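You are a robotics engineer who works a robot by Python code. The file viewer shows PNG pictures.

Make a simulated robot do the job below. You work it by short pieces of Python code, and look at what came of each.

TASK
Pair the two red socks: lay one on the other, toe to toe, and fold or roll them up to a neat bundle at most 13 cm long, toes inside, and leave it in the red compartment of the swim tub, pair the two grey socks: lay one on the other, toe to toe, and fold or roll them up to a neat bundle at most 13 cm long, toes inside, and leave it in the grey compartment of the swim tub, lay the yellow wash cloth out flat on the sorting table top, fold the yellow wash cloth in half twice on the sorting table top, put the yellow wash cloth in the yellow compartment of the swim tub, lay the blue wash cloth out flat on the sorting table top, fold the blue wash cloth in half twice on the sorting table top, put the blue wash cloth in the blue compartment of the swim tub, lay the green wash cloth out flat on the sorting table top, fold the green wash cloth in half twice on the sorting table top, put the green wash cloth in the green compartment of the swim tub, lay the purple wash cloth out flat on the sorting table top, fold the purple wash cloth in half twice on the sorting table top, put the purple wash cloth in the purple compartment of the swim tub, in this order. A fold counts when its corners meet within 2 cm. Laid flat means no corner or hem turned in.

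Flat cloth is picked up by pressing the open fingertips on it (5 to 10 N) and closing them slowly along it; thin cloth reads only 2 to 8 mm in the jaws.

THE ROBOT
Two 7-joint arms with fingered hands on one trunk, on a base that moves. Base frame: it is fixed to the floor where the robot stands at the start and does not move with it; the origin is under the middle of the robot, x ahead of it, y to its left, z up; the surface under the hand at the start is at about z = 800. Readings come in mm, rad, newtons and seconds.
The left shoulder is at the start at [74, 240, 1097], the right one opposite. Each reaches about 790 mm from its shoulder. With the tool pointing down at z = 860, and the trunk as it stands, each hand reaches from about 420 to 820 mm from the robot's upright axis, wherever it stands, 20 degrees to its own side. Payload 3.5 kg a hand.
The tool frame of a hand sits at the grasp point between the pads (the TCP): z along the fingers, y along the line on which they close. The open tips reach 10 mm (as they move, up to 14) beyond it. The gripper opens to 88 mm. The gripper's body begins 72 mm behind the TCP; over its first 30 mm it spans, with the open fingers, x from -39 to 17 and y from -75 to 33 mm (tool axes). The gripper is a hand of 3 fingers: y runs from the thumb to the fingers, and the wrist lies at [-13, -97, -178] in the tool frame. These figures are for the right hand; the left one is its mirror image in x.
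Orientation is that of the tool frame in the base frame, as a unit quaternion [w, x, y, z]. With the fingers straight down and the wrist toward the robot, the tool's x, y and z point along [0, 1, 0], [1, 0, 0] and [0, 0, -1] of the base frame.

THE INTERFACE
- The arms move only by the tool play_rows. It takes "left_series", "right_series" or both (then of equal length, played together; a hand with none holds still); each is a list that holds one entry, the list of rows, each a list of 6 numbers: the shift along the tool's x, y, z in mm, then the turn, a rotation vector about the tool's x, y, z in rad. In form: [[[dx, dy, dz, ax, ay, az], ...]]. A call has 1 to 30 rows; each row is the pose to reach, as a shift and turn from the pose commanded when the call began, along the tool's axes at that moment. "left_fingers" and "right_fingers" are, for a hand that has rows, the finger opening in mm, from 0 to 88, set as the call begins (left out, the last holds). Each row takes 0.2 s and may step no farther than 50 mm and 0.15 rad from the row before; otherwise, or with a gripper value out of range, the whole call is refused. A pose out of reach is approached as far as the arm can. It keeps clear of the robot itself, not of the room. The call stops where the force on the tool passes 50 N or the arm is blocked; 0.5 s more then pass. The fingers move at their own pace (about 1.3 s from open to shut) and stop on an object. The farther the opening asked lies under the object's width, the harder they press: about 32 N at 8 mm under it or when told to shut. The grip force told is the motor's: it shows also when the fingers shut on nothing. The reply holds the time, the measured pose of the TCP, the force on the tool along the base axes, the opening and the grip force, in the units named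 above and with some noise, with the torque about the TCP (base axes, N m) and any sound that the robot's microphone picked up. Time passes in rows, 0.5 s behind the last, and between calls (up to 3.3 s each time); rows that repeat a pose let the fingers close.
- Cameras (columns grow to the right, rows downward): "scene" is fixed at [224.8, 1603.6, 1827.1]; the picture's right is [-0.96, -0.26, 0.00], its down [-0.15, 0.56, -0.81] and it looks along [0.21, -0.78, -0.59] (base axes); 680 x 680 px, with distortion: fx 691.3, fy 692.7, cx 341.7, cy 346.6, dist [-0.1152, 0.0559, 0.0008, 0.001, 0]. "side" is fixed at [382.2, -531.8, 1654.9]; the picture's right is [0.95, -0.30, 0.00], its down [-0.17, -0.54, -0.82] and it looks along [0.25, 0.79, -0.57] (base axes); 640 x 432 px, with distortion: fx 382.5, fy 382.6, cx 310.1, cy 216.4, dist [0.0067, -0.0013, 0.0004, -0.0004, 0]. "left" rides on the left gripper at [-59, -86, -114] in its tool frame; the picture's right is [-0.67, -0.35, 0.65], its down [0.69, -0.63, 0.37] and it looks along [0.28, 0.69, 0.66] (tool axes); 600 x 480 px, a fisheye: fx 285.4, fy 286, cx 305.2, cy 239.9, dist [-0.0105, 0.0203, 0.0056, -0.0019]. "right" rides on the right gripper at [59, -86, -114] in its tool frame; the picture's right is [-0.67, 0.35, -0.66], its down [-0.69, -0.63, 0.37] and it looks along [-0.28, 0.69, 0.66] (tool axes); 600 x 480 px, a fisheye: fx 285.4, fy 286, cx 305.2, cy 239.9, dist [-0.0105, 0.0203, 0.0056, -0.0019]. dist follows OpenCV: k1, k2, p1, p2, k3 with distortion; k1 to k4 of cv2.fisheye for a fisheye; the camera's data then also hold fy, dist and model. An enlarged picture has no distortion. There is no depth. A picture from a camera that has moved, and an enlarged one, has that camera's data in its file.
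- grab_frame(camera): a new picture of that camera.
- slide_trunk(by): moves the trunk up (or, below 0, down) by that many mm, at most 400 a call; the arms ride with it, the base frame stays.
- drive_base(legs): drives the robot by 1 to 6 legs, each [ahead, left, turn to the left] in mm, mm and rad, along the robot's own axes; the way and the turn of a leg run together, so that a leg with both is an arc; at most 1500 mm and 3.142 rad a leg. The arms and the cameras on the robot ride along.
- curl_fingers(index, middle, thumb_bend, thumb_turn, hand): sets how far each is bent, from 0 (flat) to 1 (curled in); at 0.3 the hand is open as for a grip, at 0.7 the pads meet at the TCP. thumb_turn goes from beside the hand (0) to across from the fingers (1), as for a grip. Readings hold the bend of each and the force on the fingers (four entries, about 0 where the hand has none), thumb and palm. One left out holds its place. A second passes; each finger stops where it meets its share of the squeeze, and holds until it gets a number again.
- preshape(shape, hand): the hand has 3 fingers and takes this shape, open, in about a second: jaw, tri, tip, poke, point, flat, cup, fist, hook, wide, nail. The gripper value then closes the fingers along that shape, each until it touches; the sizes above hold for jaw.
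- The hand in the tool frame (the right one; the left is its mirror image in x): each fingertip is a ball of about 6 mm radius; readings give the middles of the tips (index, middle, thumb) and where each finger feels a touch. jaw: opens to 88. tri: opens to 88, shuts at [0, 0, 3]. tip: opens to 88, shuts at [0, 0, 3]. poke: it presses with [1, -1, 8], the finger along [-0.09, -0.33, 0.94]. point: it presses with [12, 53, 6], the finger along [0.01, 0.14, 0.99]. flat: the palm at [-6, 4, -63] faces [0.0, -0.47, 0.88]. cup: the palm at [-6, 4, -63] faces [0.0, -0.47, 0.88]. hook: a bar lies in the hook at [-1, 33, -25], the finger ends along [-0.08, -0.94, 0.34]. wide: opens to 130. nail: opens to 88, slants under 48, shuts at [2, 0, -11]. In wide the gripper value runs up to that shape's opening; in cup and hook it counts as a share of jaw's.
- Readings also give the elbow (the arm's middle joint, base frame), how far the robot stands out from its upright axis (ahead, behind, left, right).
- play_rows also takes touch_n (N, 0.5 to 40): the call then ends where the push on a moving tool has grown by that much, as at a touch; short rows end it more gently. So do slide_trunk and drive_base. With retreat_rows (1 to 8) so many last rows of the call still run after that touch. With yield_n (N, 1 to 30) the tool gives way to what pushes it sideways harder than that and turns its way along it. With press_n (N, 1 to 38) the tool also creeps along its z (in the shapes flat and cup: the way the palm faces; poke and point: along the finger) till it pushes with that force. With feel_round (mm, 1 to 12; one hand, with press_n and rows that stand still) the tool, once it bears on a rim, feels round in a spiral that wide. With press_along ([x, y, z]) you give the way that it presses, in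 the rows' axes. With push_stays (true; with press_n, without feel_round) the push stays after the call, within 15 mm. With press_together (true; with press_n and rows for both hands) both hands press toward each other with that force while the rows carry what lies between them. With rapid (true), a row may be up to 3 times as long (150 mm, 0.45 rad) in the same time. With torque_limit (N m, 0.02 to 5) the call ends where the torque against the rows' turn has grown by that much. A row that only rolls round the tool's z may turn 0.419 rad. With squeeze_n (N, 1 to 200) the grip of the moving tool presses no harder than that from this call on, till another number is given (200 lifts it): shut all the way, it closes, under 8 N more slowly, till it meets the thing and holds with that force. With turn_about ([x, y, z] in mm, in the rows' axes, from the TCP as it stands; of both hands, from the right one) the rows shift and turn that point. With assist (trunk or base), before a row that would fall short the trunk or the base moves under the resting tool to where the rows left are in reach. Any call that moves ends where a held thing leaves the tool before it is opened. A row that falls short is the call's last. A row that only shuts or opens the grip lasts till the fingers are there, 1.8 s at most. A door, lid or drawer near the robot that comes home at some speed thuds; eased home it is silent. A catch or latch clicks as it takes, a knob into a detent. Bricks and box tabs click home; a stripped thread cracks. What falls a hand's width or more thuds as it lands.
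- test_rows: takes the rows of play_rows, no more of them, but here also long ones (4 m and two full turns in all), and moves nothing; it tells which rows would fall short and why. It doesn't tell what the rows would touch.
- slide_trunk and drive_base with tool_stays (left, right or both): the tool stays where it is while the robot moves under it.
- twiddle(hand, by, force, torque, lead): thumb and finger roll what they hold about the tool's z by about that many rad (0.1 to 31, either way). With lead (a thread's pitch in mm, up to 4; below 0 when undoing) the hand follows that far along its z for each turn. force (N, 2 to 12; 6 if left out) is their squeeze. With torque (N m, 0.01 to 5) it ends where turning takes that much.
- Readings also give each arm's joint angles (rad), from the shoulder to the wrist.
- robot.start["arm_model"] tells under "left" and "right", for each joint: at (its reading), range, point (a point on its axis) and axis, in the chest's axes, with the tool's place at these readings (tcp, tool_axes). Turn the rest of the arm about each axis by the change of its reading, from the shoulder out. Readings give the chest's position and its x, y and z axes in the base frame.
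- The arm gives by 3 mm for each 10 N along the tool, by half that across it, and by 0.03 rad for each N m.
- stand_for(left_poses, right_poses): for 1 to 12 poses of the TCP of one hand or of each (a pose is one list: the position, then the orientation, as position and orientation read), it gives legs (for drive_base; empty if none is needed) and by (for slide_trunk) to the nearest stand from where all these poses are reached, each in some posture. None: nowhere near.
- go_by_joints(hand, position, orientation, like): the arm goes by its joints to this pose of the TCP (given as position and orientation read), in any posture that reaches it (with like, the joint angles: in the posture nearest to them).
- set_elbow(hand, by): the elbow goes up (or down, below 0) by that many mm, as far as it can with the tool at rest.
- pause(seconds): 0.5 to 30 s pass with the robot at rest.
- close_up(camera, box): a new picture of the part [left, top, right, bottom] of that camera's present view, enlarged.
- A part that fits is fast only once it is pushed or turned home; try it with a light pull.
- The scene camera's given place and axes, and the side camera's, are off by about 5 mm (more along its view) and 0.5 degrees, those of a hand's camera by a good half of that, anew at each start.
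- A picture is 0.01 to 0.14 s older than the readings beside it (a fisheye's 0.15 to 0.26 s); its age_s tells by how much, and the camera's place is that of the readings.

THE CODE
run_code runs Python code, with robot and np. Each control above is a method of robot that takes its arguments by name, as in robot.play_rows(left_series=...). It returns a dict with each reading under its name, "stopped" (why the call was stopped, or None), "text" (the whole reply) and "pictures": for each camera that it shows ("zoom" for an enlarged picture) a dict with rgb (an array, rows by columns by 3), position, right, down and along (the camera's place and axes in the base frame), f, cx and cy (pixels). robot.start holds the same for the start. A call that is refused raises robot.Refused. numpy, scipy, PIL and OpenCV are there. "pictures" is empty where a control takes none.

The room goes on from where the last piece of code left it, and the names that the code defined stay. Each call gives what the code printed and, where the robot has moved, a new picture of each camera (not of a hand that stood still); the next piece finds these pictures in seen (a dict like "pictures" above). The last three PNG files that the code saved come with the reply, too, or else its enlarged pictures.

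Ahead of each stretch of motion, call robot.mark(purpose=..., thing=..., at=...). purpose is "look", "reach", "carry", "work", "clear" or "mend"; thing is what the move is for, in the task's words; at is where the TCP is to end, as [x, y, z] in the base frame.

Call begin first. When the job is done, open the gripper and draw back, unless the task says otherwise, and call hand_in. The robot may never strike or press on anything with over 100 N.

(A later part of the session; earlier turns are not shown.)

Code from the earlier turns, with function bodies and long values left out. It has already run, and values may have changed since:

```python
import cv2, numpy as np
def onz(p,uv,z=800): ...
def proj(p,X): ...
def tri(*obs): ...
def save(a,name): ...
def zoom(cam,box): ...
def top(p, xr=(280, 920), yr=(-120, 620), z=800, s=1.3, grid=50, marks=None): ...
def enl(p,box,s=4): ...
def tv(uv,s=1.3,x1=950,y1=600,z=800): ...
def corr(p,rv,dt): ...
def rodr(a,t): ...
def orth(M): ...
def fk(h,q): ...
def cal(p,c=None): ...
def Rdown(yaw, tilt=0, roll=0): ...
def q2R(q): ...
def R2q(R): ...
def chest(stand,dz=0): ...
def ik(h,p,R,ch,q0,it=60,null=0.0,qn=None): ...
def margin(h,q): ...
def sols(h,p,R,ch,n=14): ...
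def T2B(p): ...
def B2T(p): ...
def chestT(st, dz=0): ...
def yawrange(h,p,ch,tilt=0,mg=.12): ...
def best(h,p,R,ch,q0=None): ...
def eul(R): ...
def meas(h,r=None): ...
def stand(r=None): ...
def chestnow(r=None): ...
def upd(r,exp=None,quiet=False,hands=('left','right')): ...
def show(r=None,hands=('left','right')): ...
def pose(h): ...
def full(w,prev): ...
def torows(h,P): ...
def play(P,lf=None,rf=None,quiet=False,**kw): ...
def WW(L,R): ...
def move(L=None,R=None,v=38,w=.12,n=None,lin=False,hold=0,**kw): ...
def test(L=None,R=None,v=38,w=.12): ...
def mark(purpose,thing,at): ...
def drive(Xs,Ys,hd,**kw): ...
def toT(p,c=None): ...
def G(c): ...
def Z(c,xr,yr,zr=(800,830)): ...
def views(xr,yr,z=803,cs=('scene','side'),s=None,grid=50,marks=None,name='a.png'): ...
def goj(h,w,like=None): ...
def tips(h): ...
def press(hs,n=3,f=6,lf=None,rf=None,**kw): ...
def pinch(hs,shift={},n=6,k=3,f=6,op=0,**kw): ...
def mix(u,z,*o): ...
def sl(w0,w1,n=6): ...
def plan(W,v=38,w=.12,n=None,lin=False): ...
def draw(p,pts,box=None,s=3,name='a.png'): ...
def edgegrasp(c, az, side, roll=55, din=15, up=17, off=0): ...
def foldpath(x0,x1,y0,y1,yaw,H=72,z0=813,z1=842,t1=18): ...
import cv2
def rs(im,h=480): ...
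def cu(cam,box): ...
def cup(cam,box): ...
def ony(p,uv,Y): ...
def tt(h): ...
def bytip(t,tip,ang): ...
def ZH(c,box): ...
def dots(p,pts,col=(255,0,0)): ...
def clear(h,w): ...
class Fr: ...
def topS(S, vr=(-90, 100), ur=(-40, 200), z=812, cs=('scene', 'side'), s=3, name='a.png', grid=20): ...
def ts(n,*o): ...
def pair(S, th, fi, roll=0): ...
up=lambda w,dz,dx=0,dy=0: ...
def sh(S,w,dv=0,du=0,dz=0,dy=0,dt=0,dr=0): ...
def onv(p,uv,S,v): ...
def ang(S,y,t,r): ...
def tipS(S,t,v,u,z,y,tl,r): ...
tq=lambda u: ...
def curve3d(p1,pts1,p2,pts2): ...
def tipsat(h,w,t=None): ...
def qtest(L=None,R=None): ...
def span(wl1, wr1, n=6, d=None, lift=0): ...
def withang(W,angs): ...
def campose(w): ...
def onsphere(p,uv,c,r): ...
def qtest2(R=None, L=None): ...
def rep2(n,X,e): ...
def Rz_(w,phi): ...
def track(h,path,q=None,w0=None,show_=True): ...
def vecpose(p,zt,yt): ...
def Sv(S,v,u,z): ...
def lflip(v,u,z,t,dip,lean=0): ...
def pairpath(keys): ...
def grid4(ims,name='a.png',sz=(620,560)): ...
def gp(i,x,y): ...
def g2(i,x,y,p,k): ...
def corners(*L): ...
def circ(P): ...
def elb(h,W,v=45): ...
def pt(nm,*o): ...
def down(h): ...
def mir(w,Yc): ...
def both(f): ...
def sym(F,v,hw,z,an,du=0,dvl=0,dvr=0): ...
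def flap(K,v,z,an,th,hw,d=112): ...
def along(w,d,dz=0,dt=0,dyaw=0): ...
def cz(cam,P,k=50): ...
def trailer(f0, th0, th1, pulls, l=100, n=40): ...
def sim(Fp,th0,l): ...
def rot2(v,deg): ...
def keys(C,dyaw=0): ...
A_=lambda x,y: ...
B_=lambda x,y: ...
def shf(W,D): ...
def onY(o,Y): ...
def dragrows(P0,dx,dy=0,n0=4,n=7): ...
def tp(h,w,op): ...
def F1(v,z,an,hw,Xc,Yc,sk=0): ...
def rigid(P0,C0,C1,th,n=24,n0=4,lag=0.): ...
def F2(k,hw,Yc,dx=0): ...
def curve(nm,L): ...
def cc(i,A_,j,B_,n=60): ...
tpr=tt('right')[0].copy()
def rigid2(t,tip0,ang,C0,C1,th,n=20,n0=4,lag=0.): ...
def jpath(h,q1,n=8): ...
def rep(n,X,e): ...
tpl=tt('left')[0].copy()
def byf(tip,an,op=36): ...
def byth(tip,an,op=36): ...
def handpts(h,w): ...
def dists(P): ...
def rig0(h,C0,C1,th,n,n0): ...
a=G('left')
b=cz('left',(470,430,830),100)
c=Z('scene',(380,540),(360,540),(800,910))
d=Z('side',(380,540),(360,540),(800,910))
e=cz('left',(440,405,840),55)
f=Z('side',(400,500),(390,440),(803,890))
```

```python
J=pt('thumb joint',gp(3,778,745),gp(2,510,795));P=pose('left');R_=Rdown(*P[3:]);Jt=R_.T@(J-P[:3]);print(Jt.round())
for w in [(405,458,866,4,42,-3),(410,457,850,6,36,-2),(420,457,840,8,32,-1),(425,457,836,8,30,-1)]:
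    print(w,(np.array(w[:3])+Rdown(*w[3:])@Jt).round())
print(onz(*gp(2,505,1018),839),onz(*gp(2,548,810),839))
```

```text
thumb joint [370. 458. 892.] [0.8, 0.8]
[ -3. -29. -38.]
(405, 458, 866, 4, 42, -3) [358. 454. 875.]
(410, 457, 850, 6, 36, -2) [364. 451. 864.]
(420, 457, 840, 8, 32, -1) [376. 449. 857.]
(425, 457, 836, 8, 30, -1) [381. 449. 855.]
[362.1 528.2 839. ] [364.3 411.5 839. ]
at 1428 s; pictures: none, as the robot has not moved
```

```python
r=move(L=[(404,459,872,3,43,-3),(404,458,852,5,37,-2),(414,458,840,8,33,-1),(426,459,836,10,31,-1)],v=10,w=.06)
a=G('left');b=cz('left',(420,405,825),70);c=Z('scene',(360,530),(360,540),(800,880));d=Z('side',(360,530),(370,530),(800,880))
grid4([a,b,c,d]);KS=[min(620/p['rgb'].shape[1],560/p['rgb'].shape[0]) for p in (a,b,c,d)]
```

```text
t 1430.4 stopped: None
  L [426.2 458.3 836. ] [ 9.8 31.  -0.7] F [ 0.4 -0.5  1.6] open 0.0 grip 32.3 q [ 0.6  0.8 -0.1  1.2  0.7 -0.6  0.4]
  > left joints allow a turn about the tool's z of: [0.175, -1.92]
k 1.033 (480, 600, 3)
k 0.933 (600, 600, 3)
k 0.824 (680, 680, 3)
k 0.969 (435, 640, 3)
at 1430 s; pictures: scene, left, side, a.png
```

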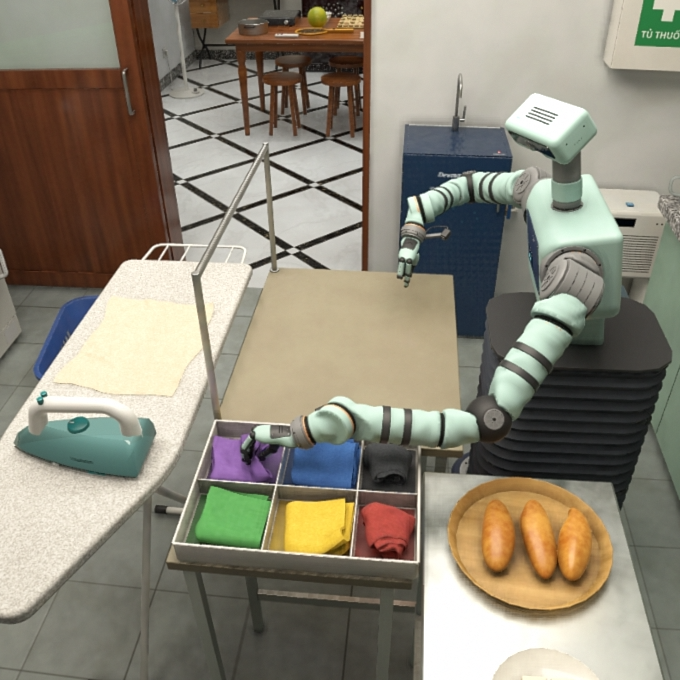

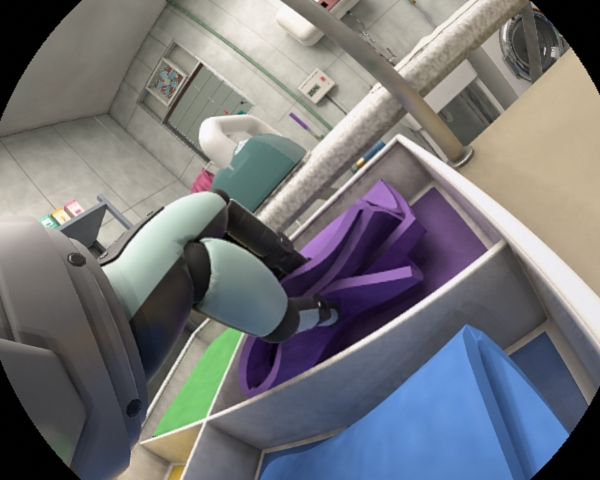

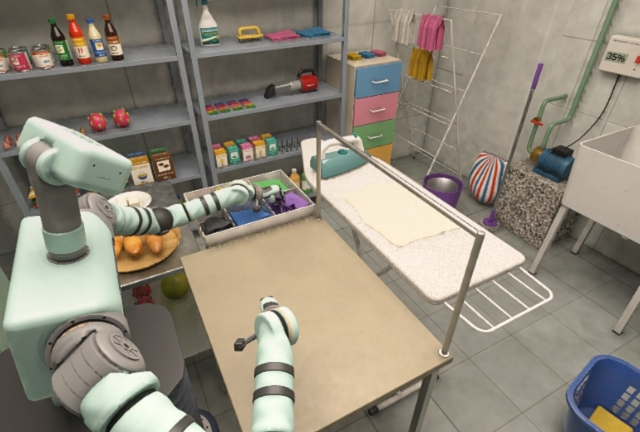

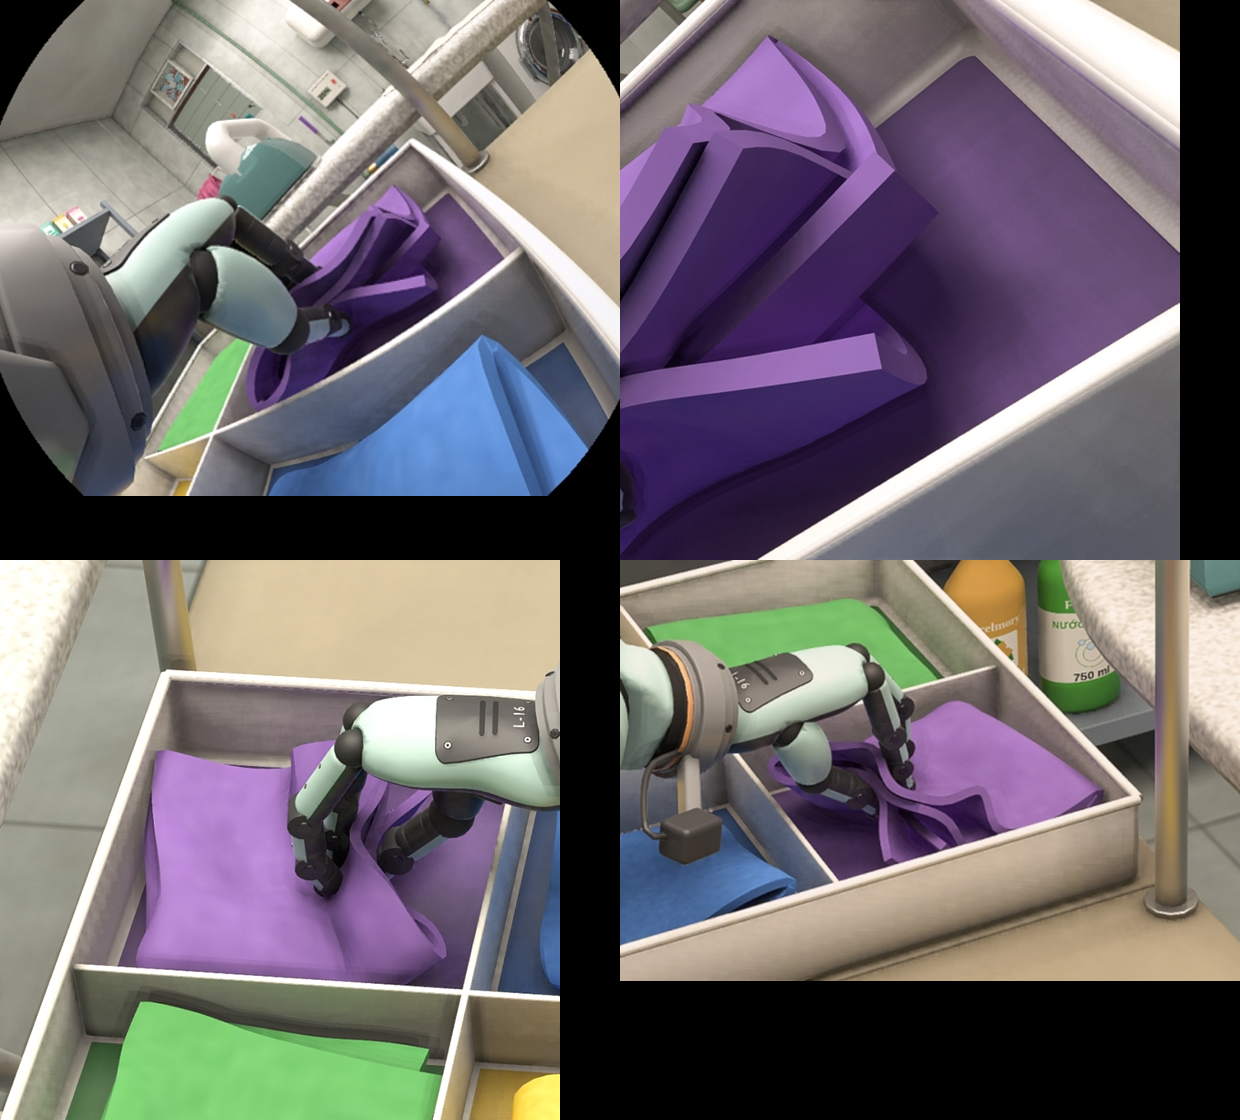

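```python
T1=pt('T1',gp(1,877,333),gp(3,884,862));T2=pt('T2',gp(1,878,155),gp(3,947,848));T3=pt('T3',gp(1,720,133),gp(3,958,838));
pt('flapFR',gp(1,770,37),gp(2,157,751),gp(3,1102,793));print('farleft',onz(*gp(2,138,962),815).round());pt('nearleft',gp(0,258,405),gp(2,443,957))
e=cz('left',(440,400,830),45);f=Z('side',(390,520),(385,420),(810,860));g=Z('scene',(390,520),(380,450),(810,850))
save(e['rgb'],'b.png');save(f['rgb'],'c.png');save(g['rgb'],'d.png')
```

```text
T1 [397. 403. 829.] [1.8, 1.8]
T2 [426. 393. 834.] [1.5, 1.5]
T3 [436. 403. 841.] [10.0, 10.0]
flapFR [517. 402. 832.] [1.2, 0.4, 1.5]
farleft [501. 503. 815.]
nearleft [377. 504. 832.] [0.7, 0.7]
at 1430 s; pictures: b.png, c.png, d.png
```

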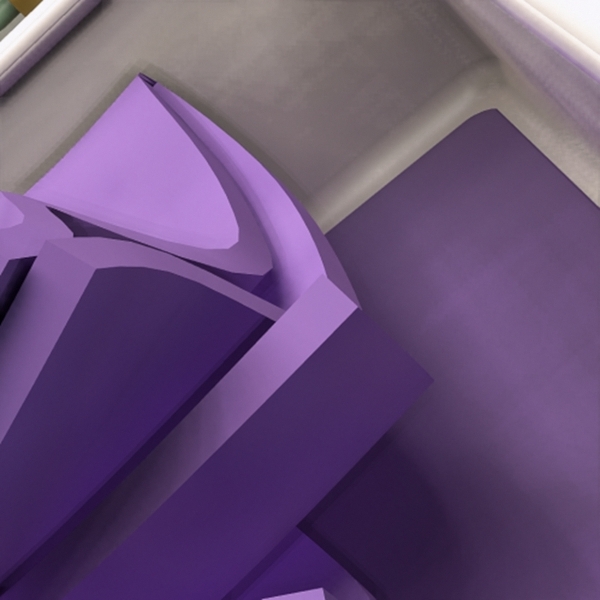

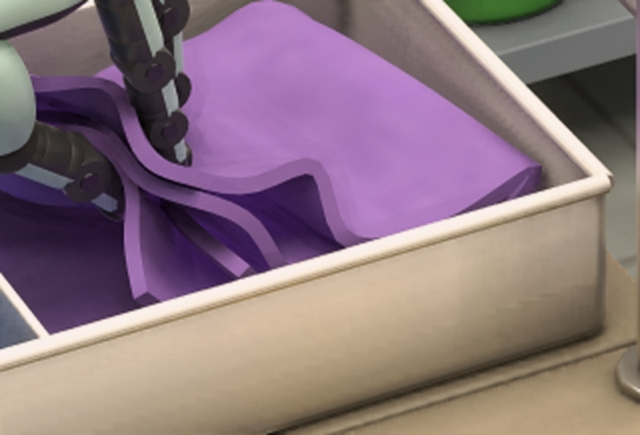

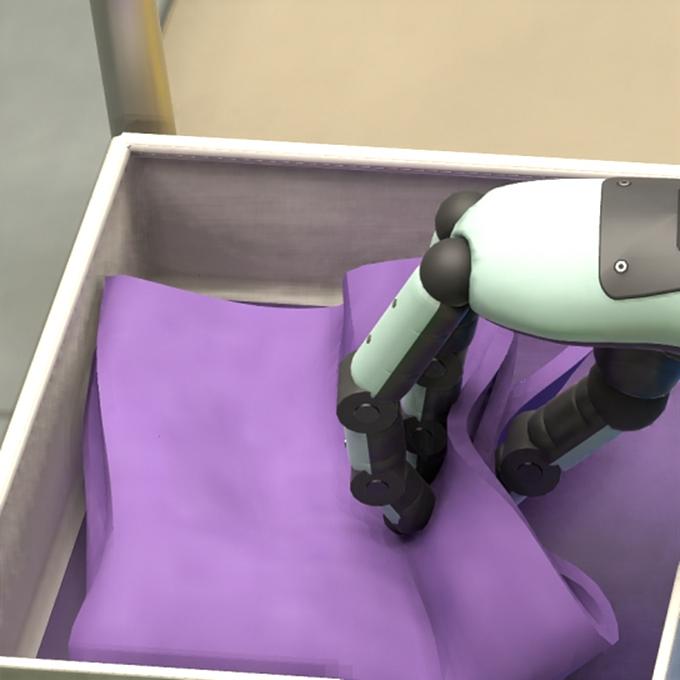

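```python
for z in (804,808,812,818): print(z,onz(e,(433,380),z).round(),onz(e,(300,525),z).round(),onz(e,(325,275),z).round(),onz(e,(265,270),z).round(),onz(*gp(1,925,378),z).round())
print(e['position'])
e2=cz('left',(440,405,815),40)
im=np.clip((e2['rgb']/255.)**.55*255,0,255).astype(np.uint8);save(cv2.resize(im,None,fx=1.6,fy=1.6,interpolation=cv2.INTER_CUBIC),'b.png')
```

```text
804 [461. 397. 804.] [453. 415. 804.] [498. 402. 804.] [511. 408. 804.] [423. 410. 804.]
808 [453. 396. 808.] [446. 414. 808.] [489. 401. 808.] [501. 407. 808.] [418. 409. 808.]
812 [446. 395. 812.] [439. 412. 812.] [480. 400. 812.] [492. 406. 812.] [412. 407. 812.]
818 [435. 394. 818.] [428. 409. 818.] [466. 398. 818.] [477. 404. 818.] [404. 405. 818.]
[302.3 378.8 891.1]
at 1430 s; pictures: b.png
```

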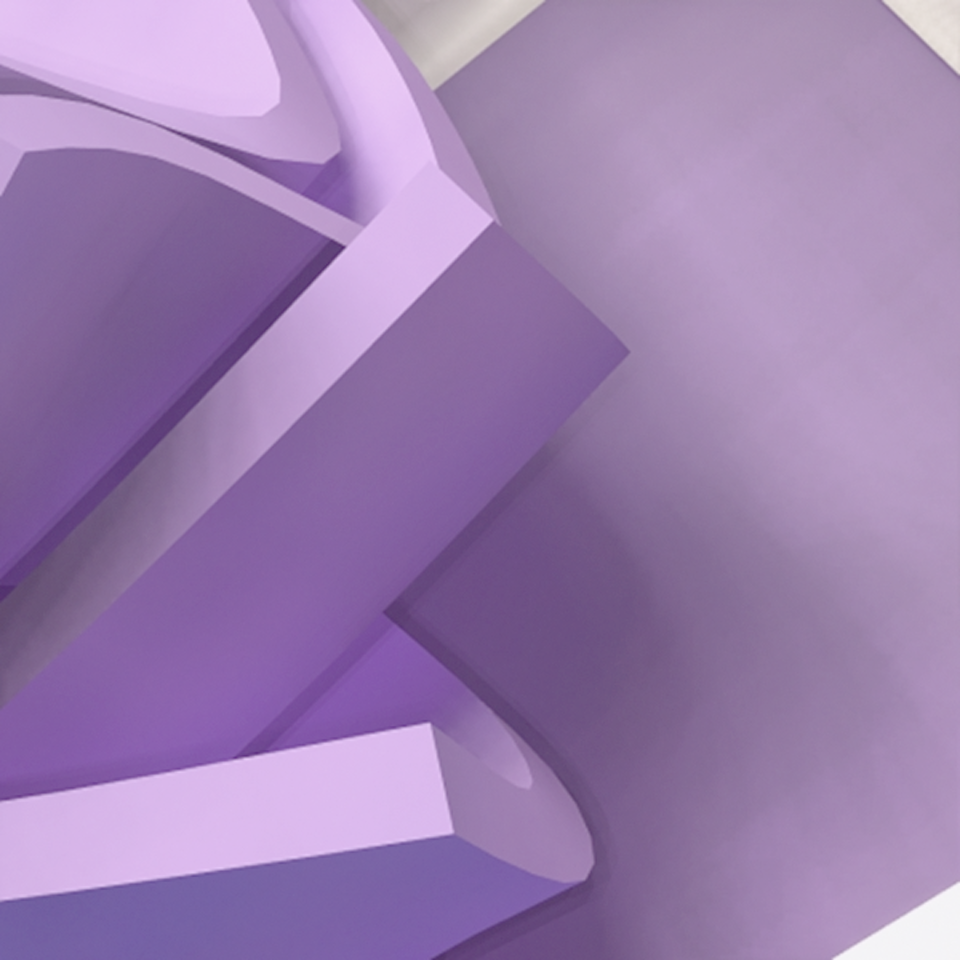

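```python
r=move(L=[(413,458,838,-2,31,-1)],v=6,w=.06)
a=G('left');b=cz('left',(410,405,825),70);c=Z('scene',(360,530),(360,540),(800,880));d=Z('side',(360,530),(370,530),(800,880))
grid4([a,b,c,d]);KS=[min(620/p['rgb'].shape[1],560/p['rgb'].shape[0]) for p in (a,b,c,d)]
```

```text
t 1431.6 stopped: None
  L [414.9 458.5 838.1] [-1.8 31.1 -0.6] F [-0.1 -0.7  0.6] open 0.0 grip 31.2 q [ 0.7  1.  -0.3  1.1  1.3 -0.4 -0.1]
  > left joints allow a turn about the tool's z of: [0.0, 0.0]
k 1.033 (480, 600, 3)
k 0.933 (600, 600, 3)
k 0.824 (680, 680, 3)
k 0.969 (435, 640, 3)
at 1432 s; pictures: scene, left, side, a.png
```

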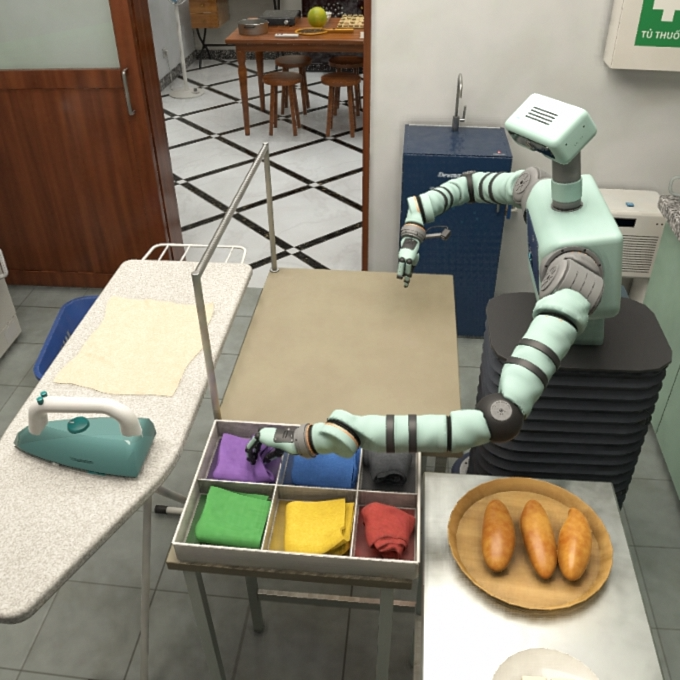

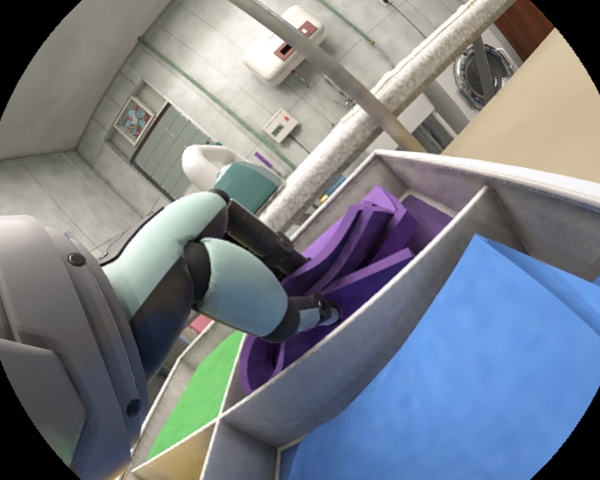

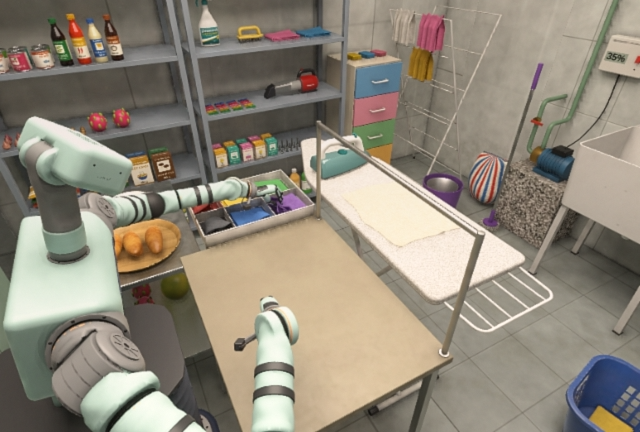

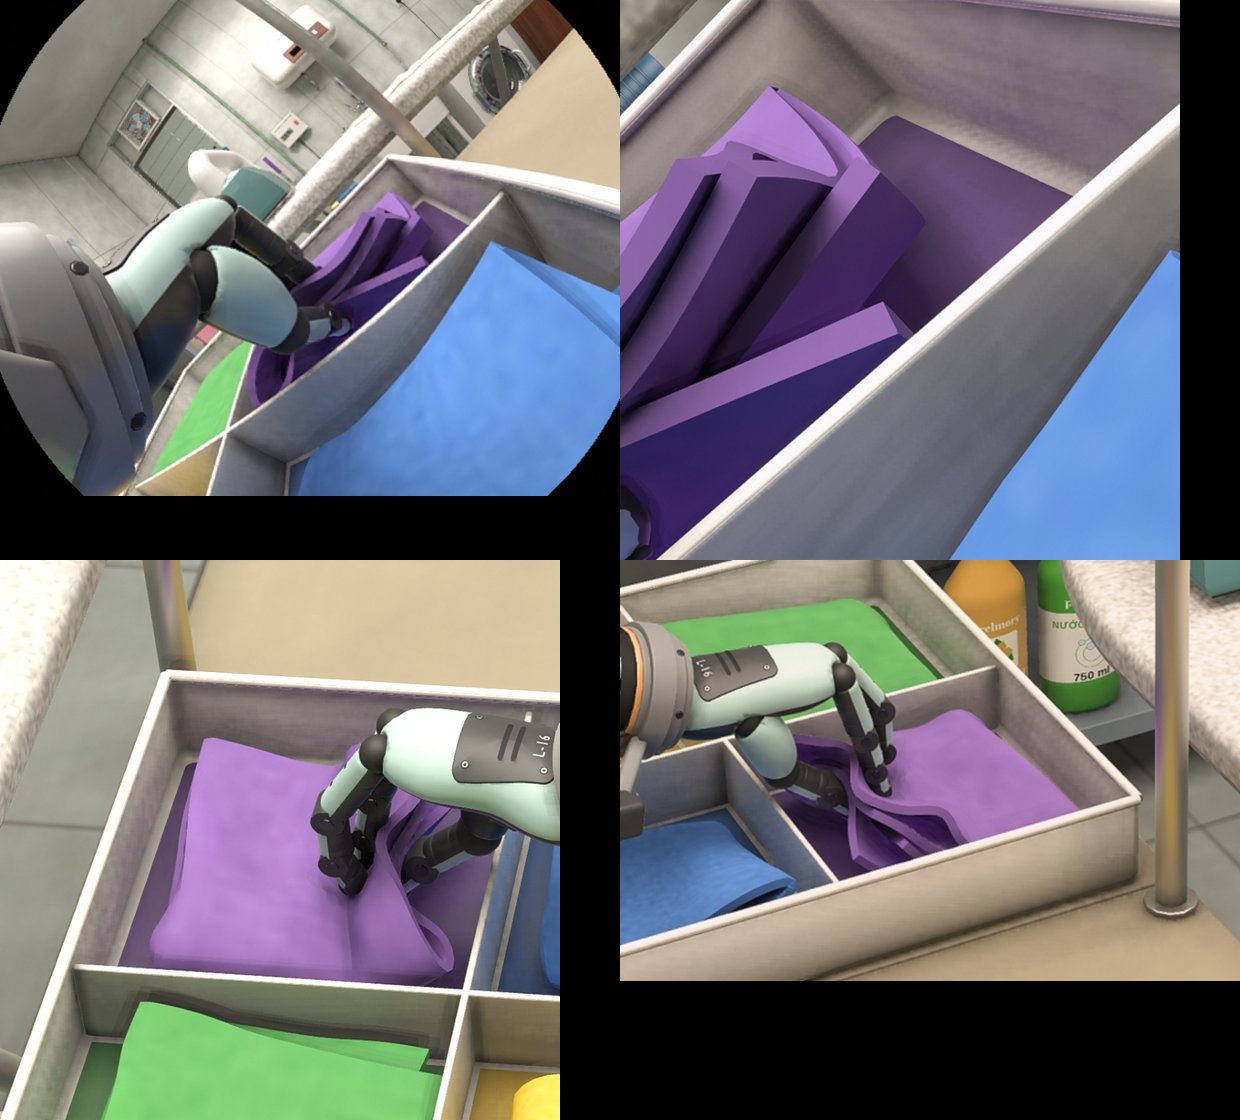

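```python
an=(1,31,-1)
W=[byth((398,457,824),an,38),byth((383,457,833),(1,29,-1),38),byth((375,457,858),(1,25,0),38),byth((374,457,885),(2,22,0),38)]
print(np.round(W));print(qtest2(L=[(422,458,837,1,31,-1)]+W))
for w in W: print((np.array(w[:3])+Rdown(*w[3:])@[-3,-42,-40]).round())
```

```text
[[419. 457. 839.   1.  31.  -1.]
 [404. 457. 848.   1.  29.  -1.]
 [397. 457. 871.   1.  25.   0.]
 [397. 458. 897.   2.  22.   0.]]
every row is in reach
[362. 454. 852.]
[348. 454. 862.]
[342. 453. 890.]
[343. 453. 918.]
at 1432 s; pictures: scene, side
```

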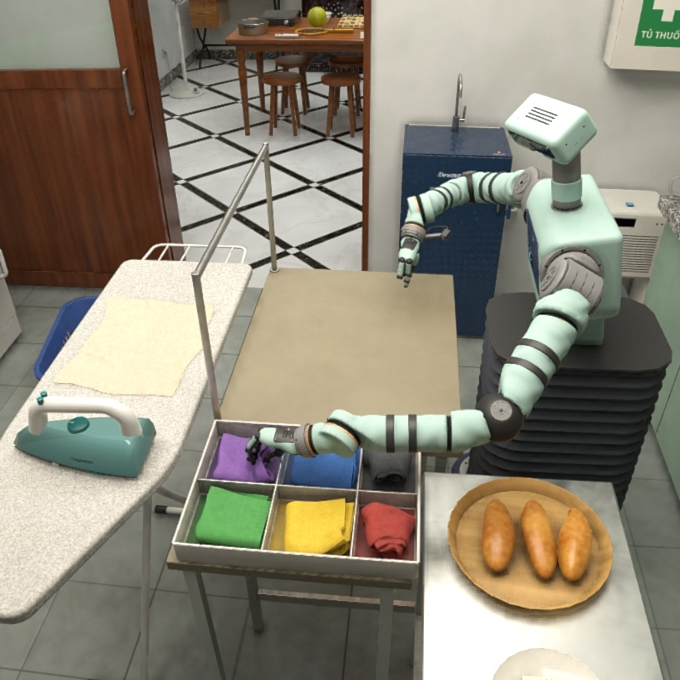

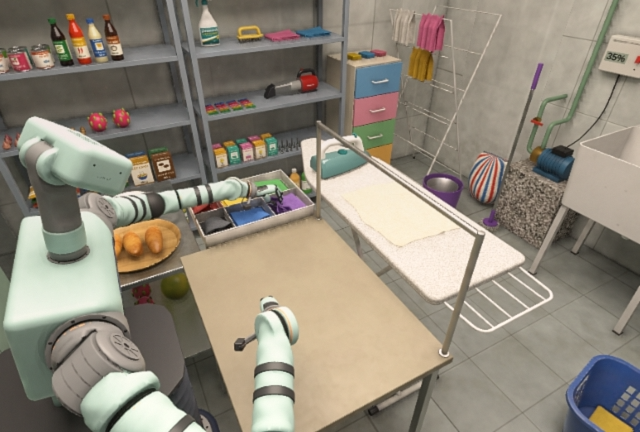

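```python
r=move(L=[(423,458,838,1,30,-1)],v=6,w=.06,quiet=True)
mark('clear','purple wash cloth',(397,458,897))
r=move(L=[byth((402,457,825),(1,28,-1),38)],n=5,lin=True,lf=38)
a=G('left');b=cz('left',(400,405,825),70);c=Z('scene',(360,530),(360,540),(800,880));d=Z('side',(360,530),(370,530),(800,880))
grid4([a,b,c,d]);KS=[min(620/p['rgb'].shape[1],560/p['rgb'].shape[0]) for p in (a,b,c,d)];print(tips('left'))
```

```text
t 1434.1 stopped: None
  L [422.3 457.3 839.7] [ 0.8 28.2 -1. ] F [-1.2 -0.6  0.4] open 38.6 grip 0.0 q [ 0.7  0.9 -0.3  1.1  1.2 -0.5  0.1]
  > left joints allow a turn about the tool's z of: [0.0, 0.0]
k 1.033 (480, 600, 3)
k 0.933 (600, 600, 3)
k 0.824 (680, 680, 3)
k 0.969 (435, 640, 3)
[[445.2 452.3 849.6]
 [446.2 466.3 848. ]
 [400.5 457.3 824.7]]
at 1434 s; pictures: scene, left, side, a.png
```

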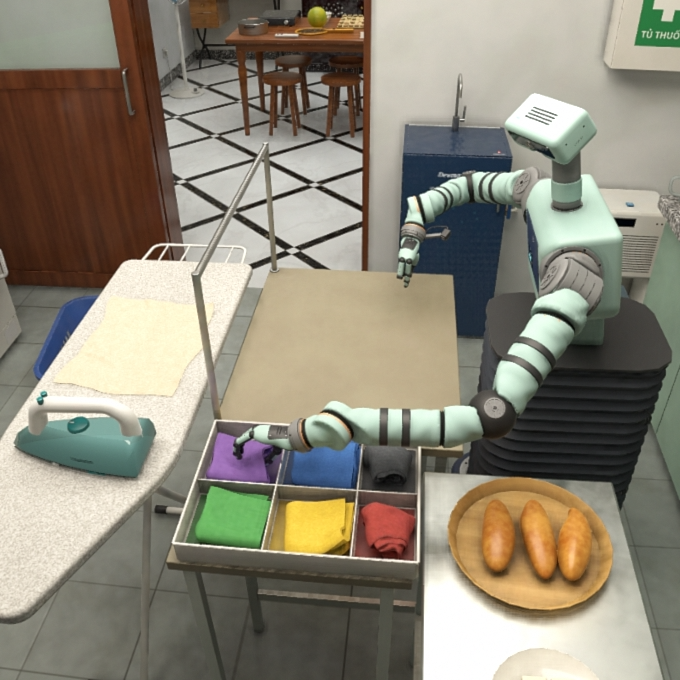

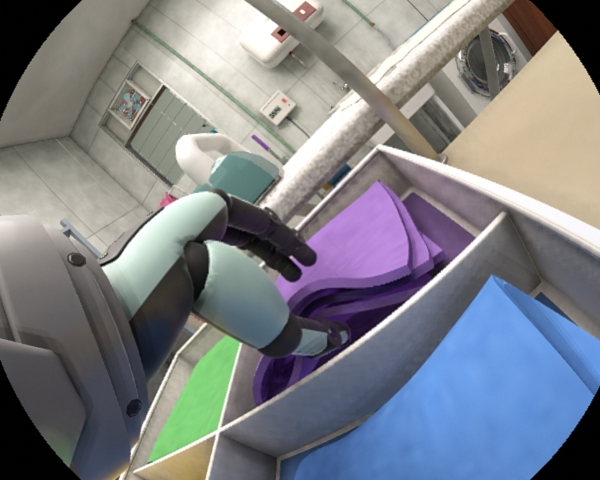

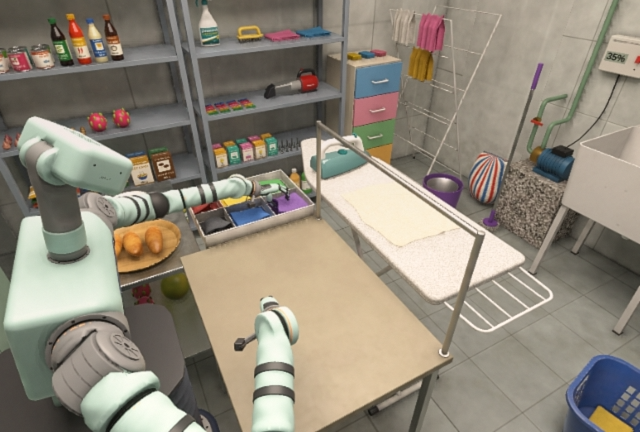

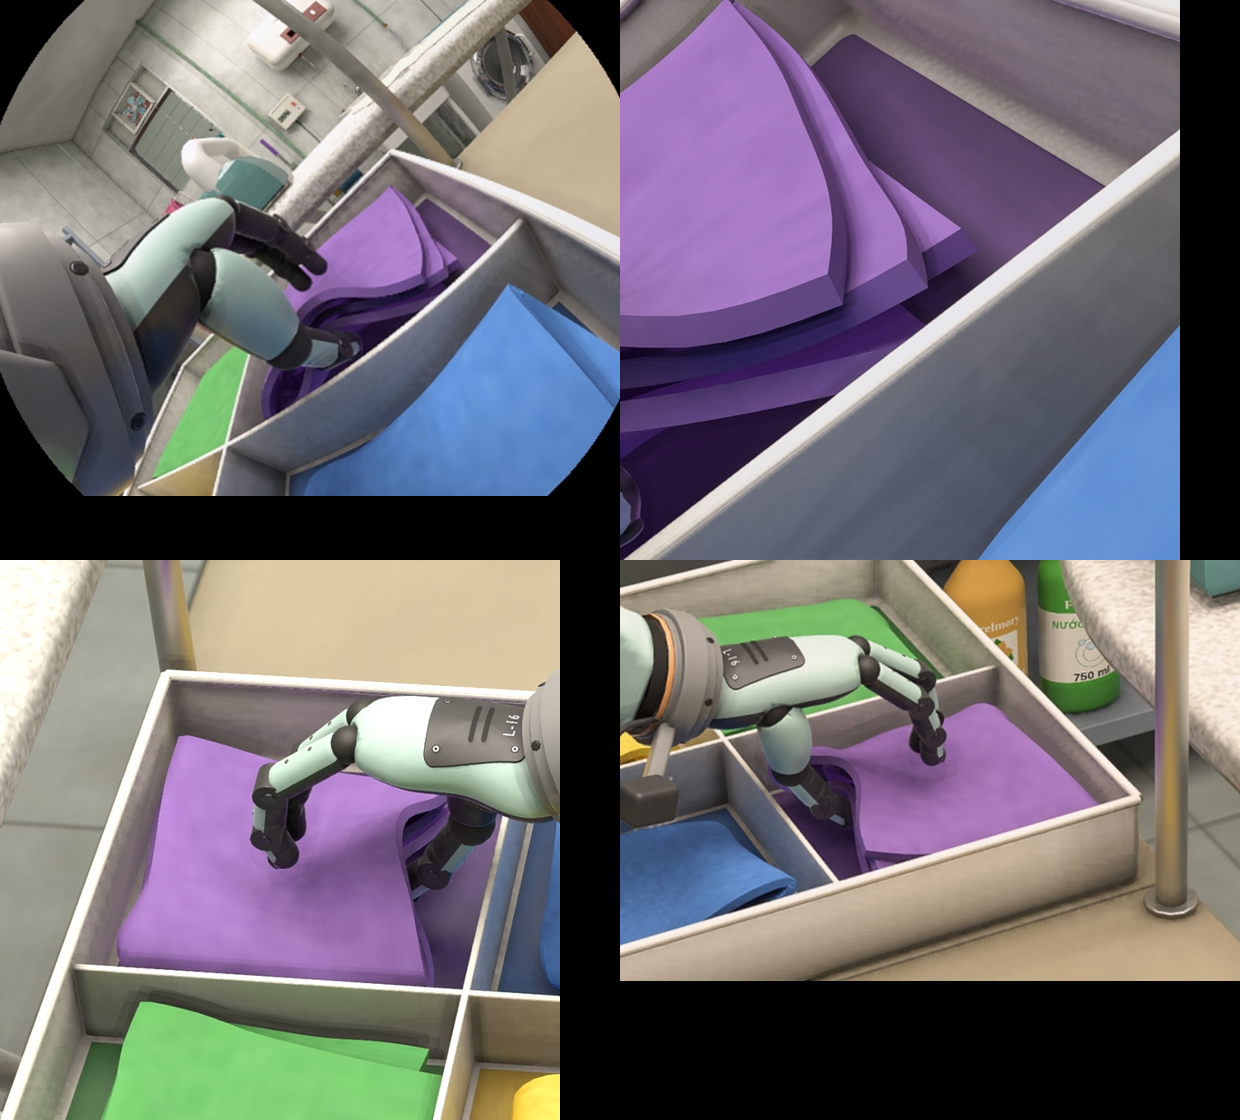

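```python
W=[byth((384,457,832),(1,24,-1),38),byth((376,457,850),(2,20,0),38),byth((376,458,872),(5,15,0),38),(425,460,900,12,8,0)]
print(qtest2(L=W))
r=move(L=W,v=12,w=.07);print(B2T(r['left_elbow']).round())
a=G('left');b=cz('left',(388,398,815),34);c=Z('scene',(360,530),(360,540),(800,860));d=Z('scene',(365,425),(380,430),(803,830))
grid4([a,b,c,d]);KS=[min(620/p['rgb'].shape[1],560/p['rgb'].shape[0]) for p in (a,b,c,d)]
```

```text
every row is in reach
t 1437.0 stopped: None
  L [425.1 459.7 900.1] [12.  8.  0.] F [0.4 0.1 0.7] open 38.1 grip 0.1 q [ 1.   1.  -0.4  1.   1.2 -1.1  0.6]
  > left joints allow a turn about the tool's z of: [0.698, -1.222]
[  17.  427. 1029.]
k 1.033 (480, 600, 3)
k 0.933 (600, 600, 3)
k 0.824 (680, 680, 3)
k 0.824 (680, 680, 3)
at 1437 s; pictures: scene, left, side, a.png
```

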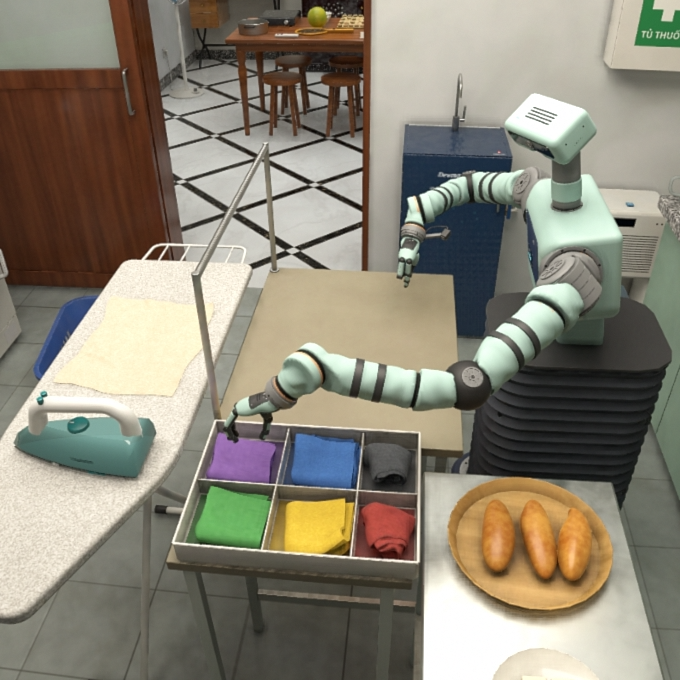

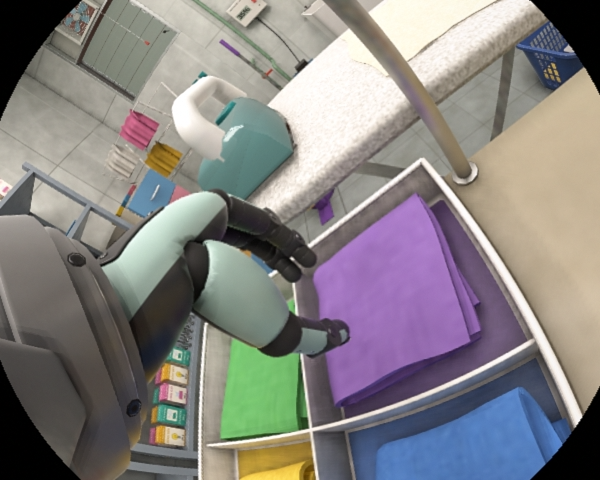

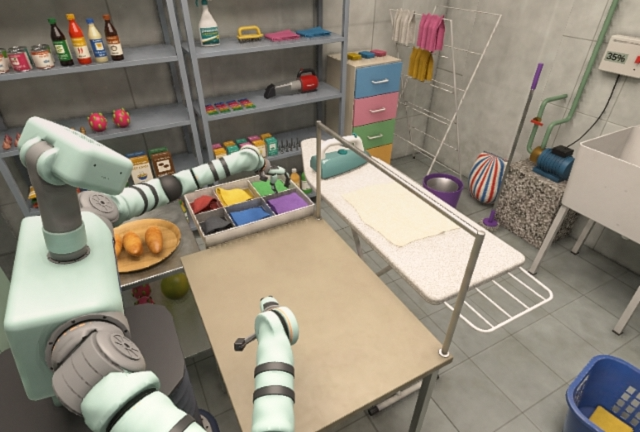

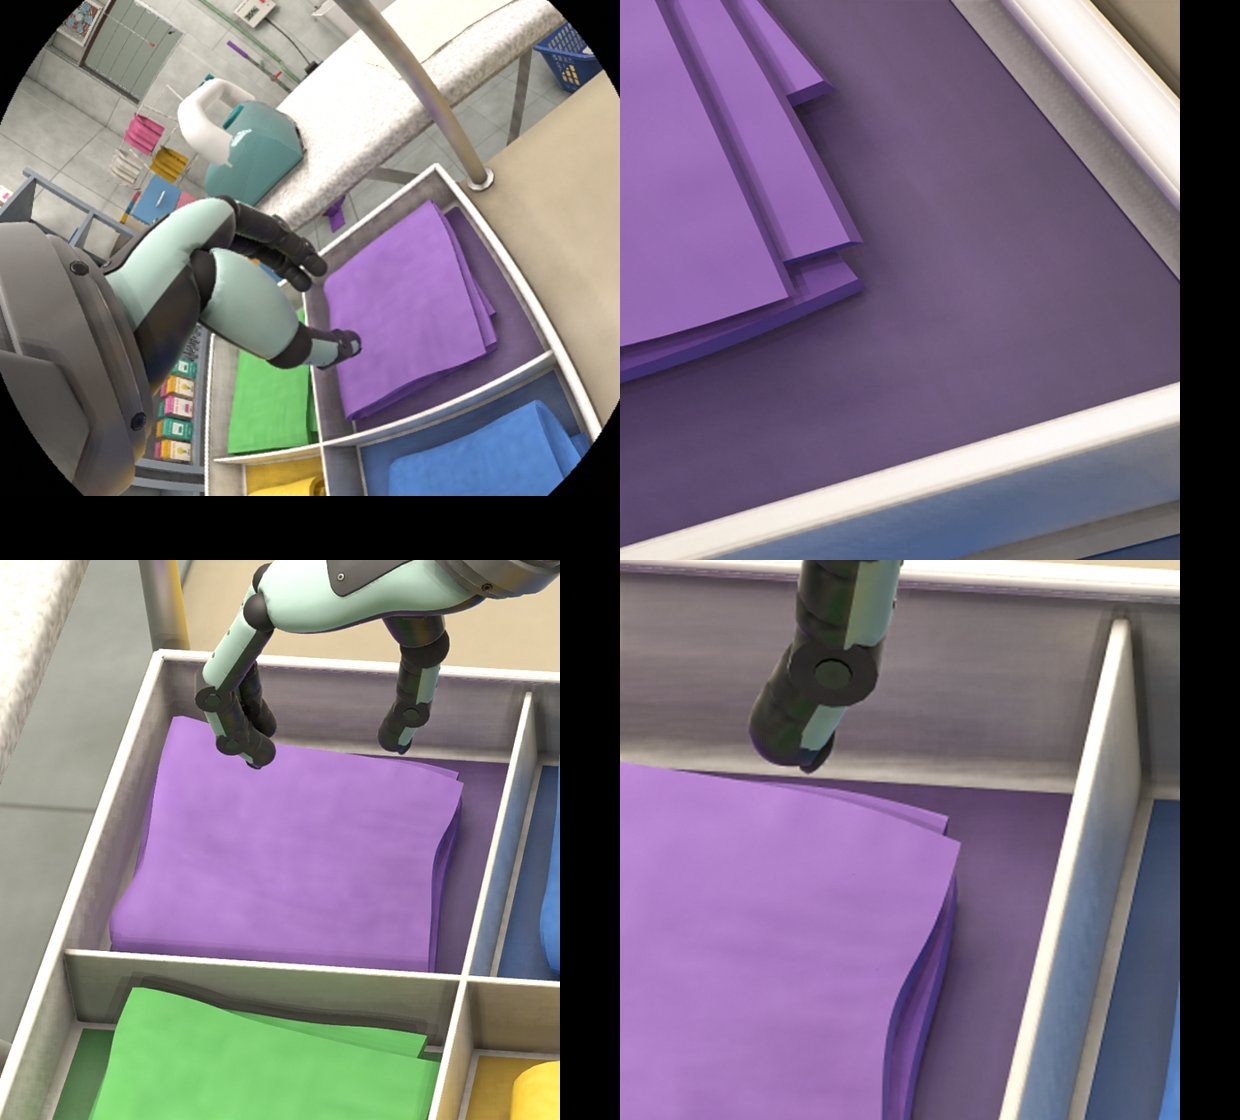

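```python
T4=pt('T4',gp(1,788,298),gp(3,961,843));T3=pt('T3',gp(1,853,241),gp(3,948,817))
T2=onz(*gp(1,825,82),811);T1=onz(*gp(1,855,281),807.5);print(T1.round(),T2.round())
dists([T1,T2,T3,T4])
e=cz('left',(450,410,815),75);save(e['rgb'],'b.png')
save(top(G('left'),(360,525),(365,535),812,5,20),'c.png')
```

```text
T4 [386. 407. 820.] [0.1, 0.1]
T3 [390. 398. 817.] [0.1, 0.1]
[388. 401. 808.] [409. 391. 811.]
{'12': (23, 23), '13': (10, 3), '14': (14, 6), '23': (21, 21), '24': (30, 28), '34': (10, 10)}
at 1437 s; pictures: b.png, c.png
```

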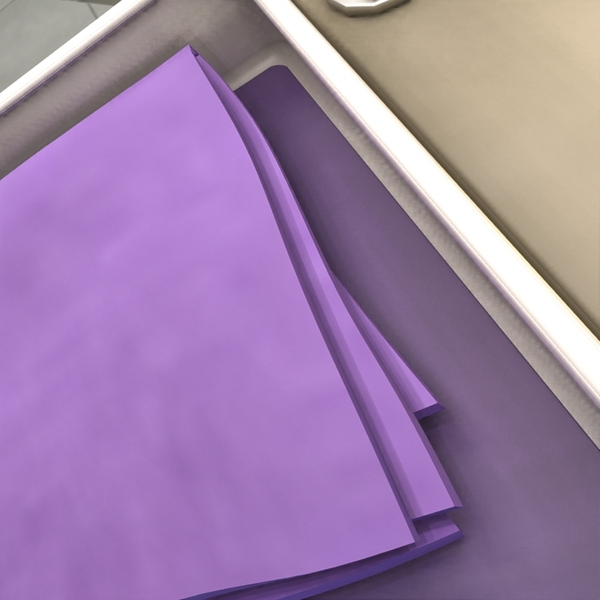

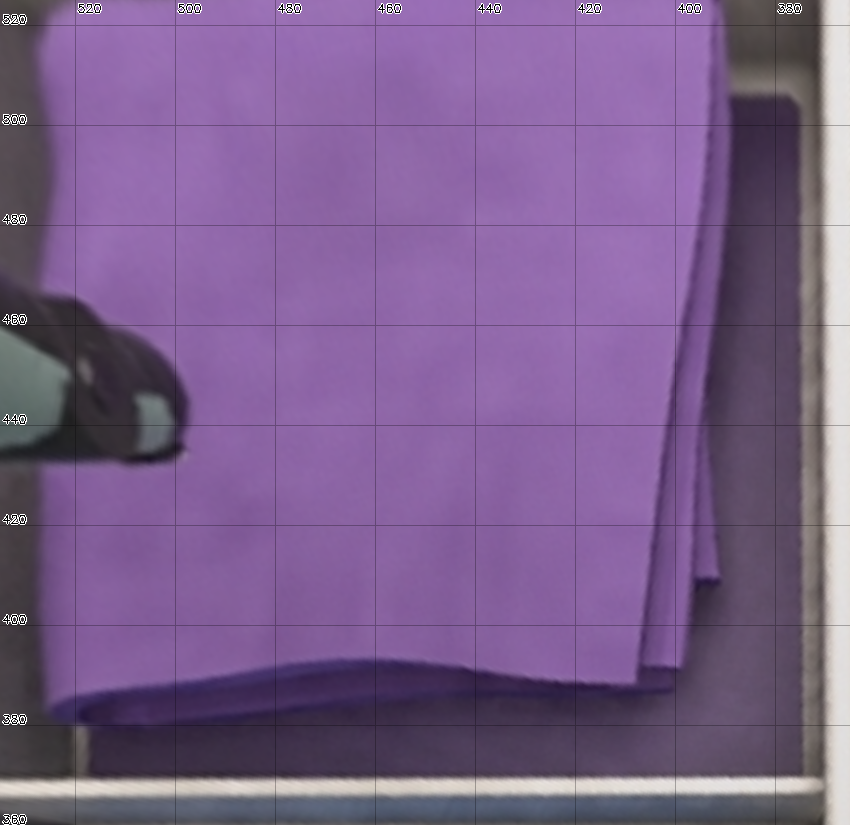

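```python
print(tpl,tpr)
e=cz('left',(418,396,812),22);save(cv2.resize(e['rgb'],None,fx=1.5,fy=1.5,interpolation=cv2.INTER_CUBIC),'b.png')
save(top(e,(395,450),(380,415),811,14,5),'c.png')
print(e['position'])
s=Z('side',(380,520),(380,420),(803,846));save(s['rgb'],'d.png')
```

```text
[-1.7 -0.2  2.6] [2.8 0.3 2.8]
[ 336.8  379.6 1002.9]
at 1437 s; pictures: b.png, c.png, d.png
```

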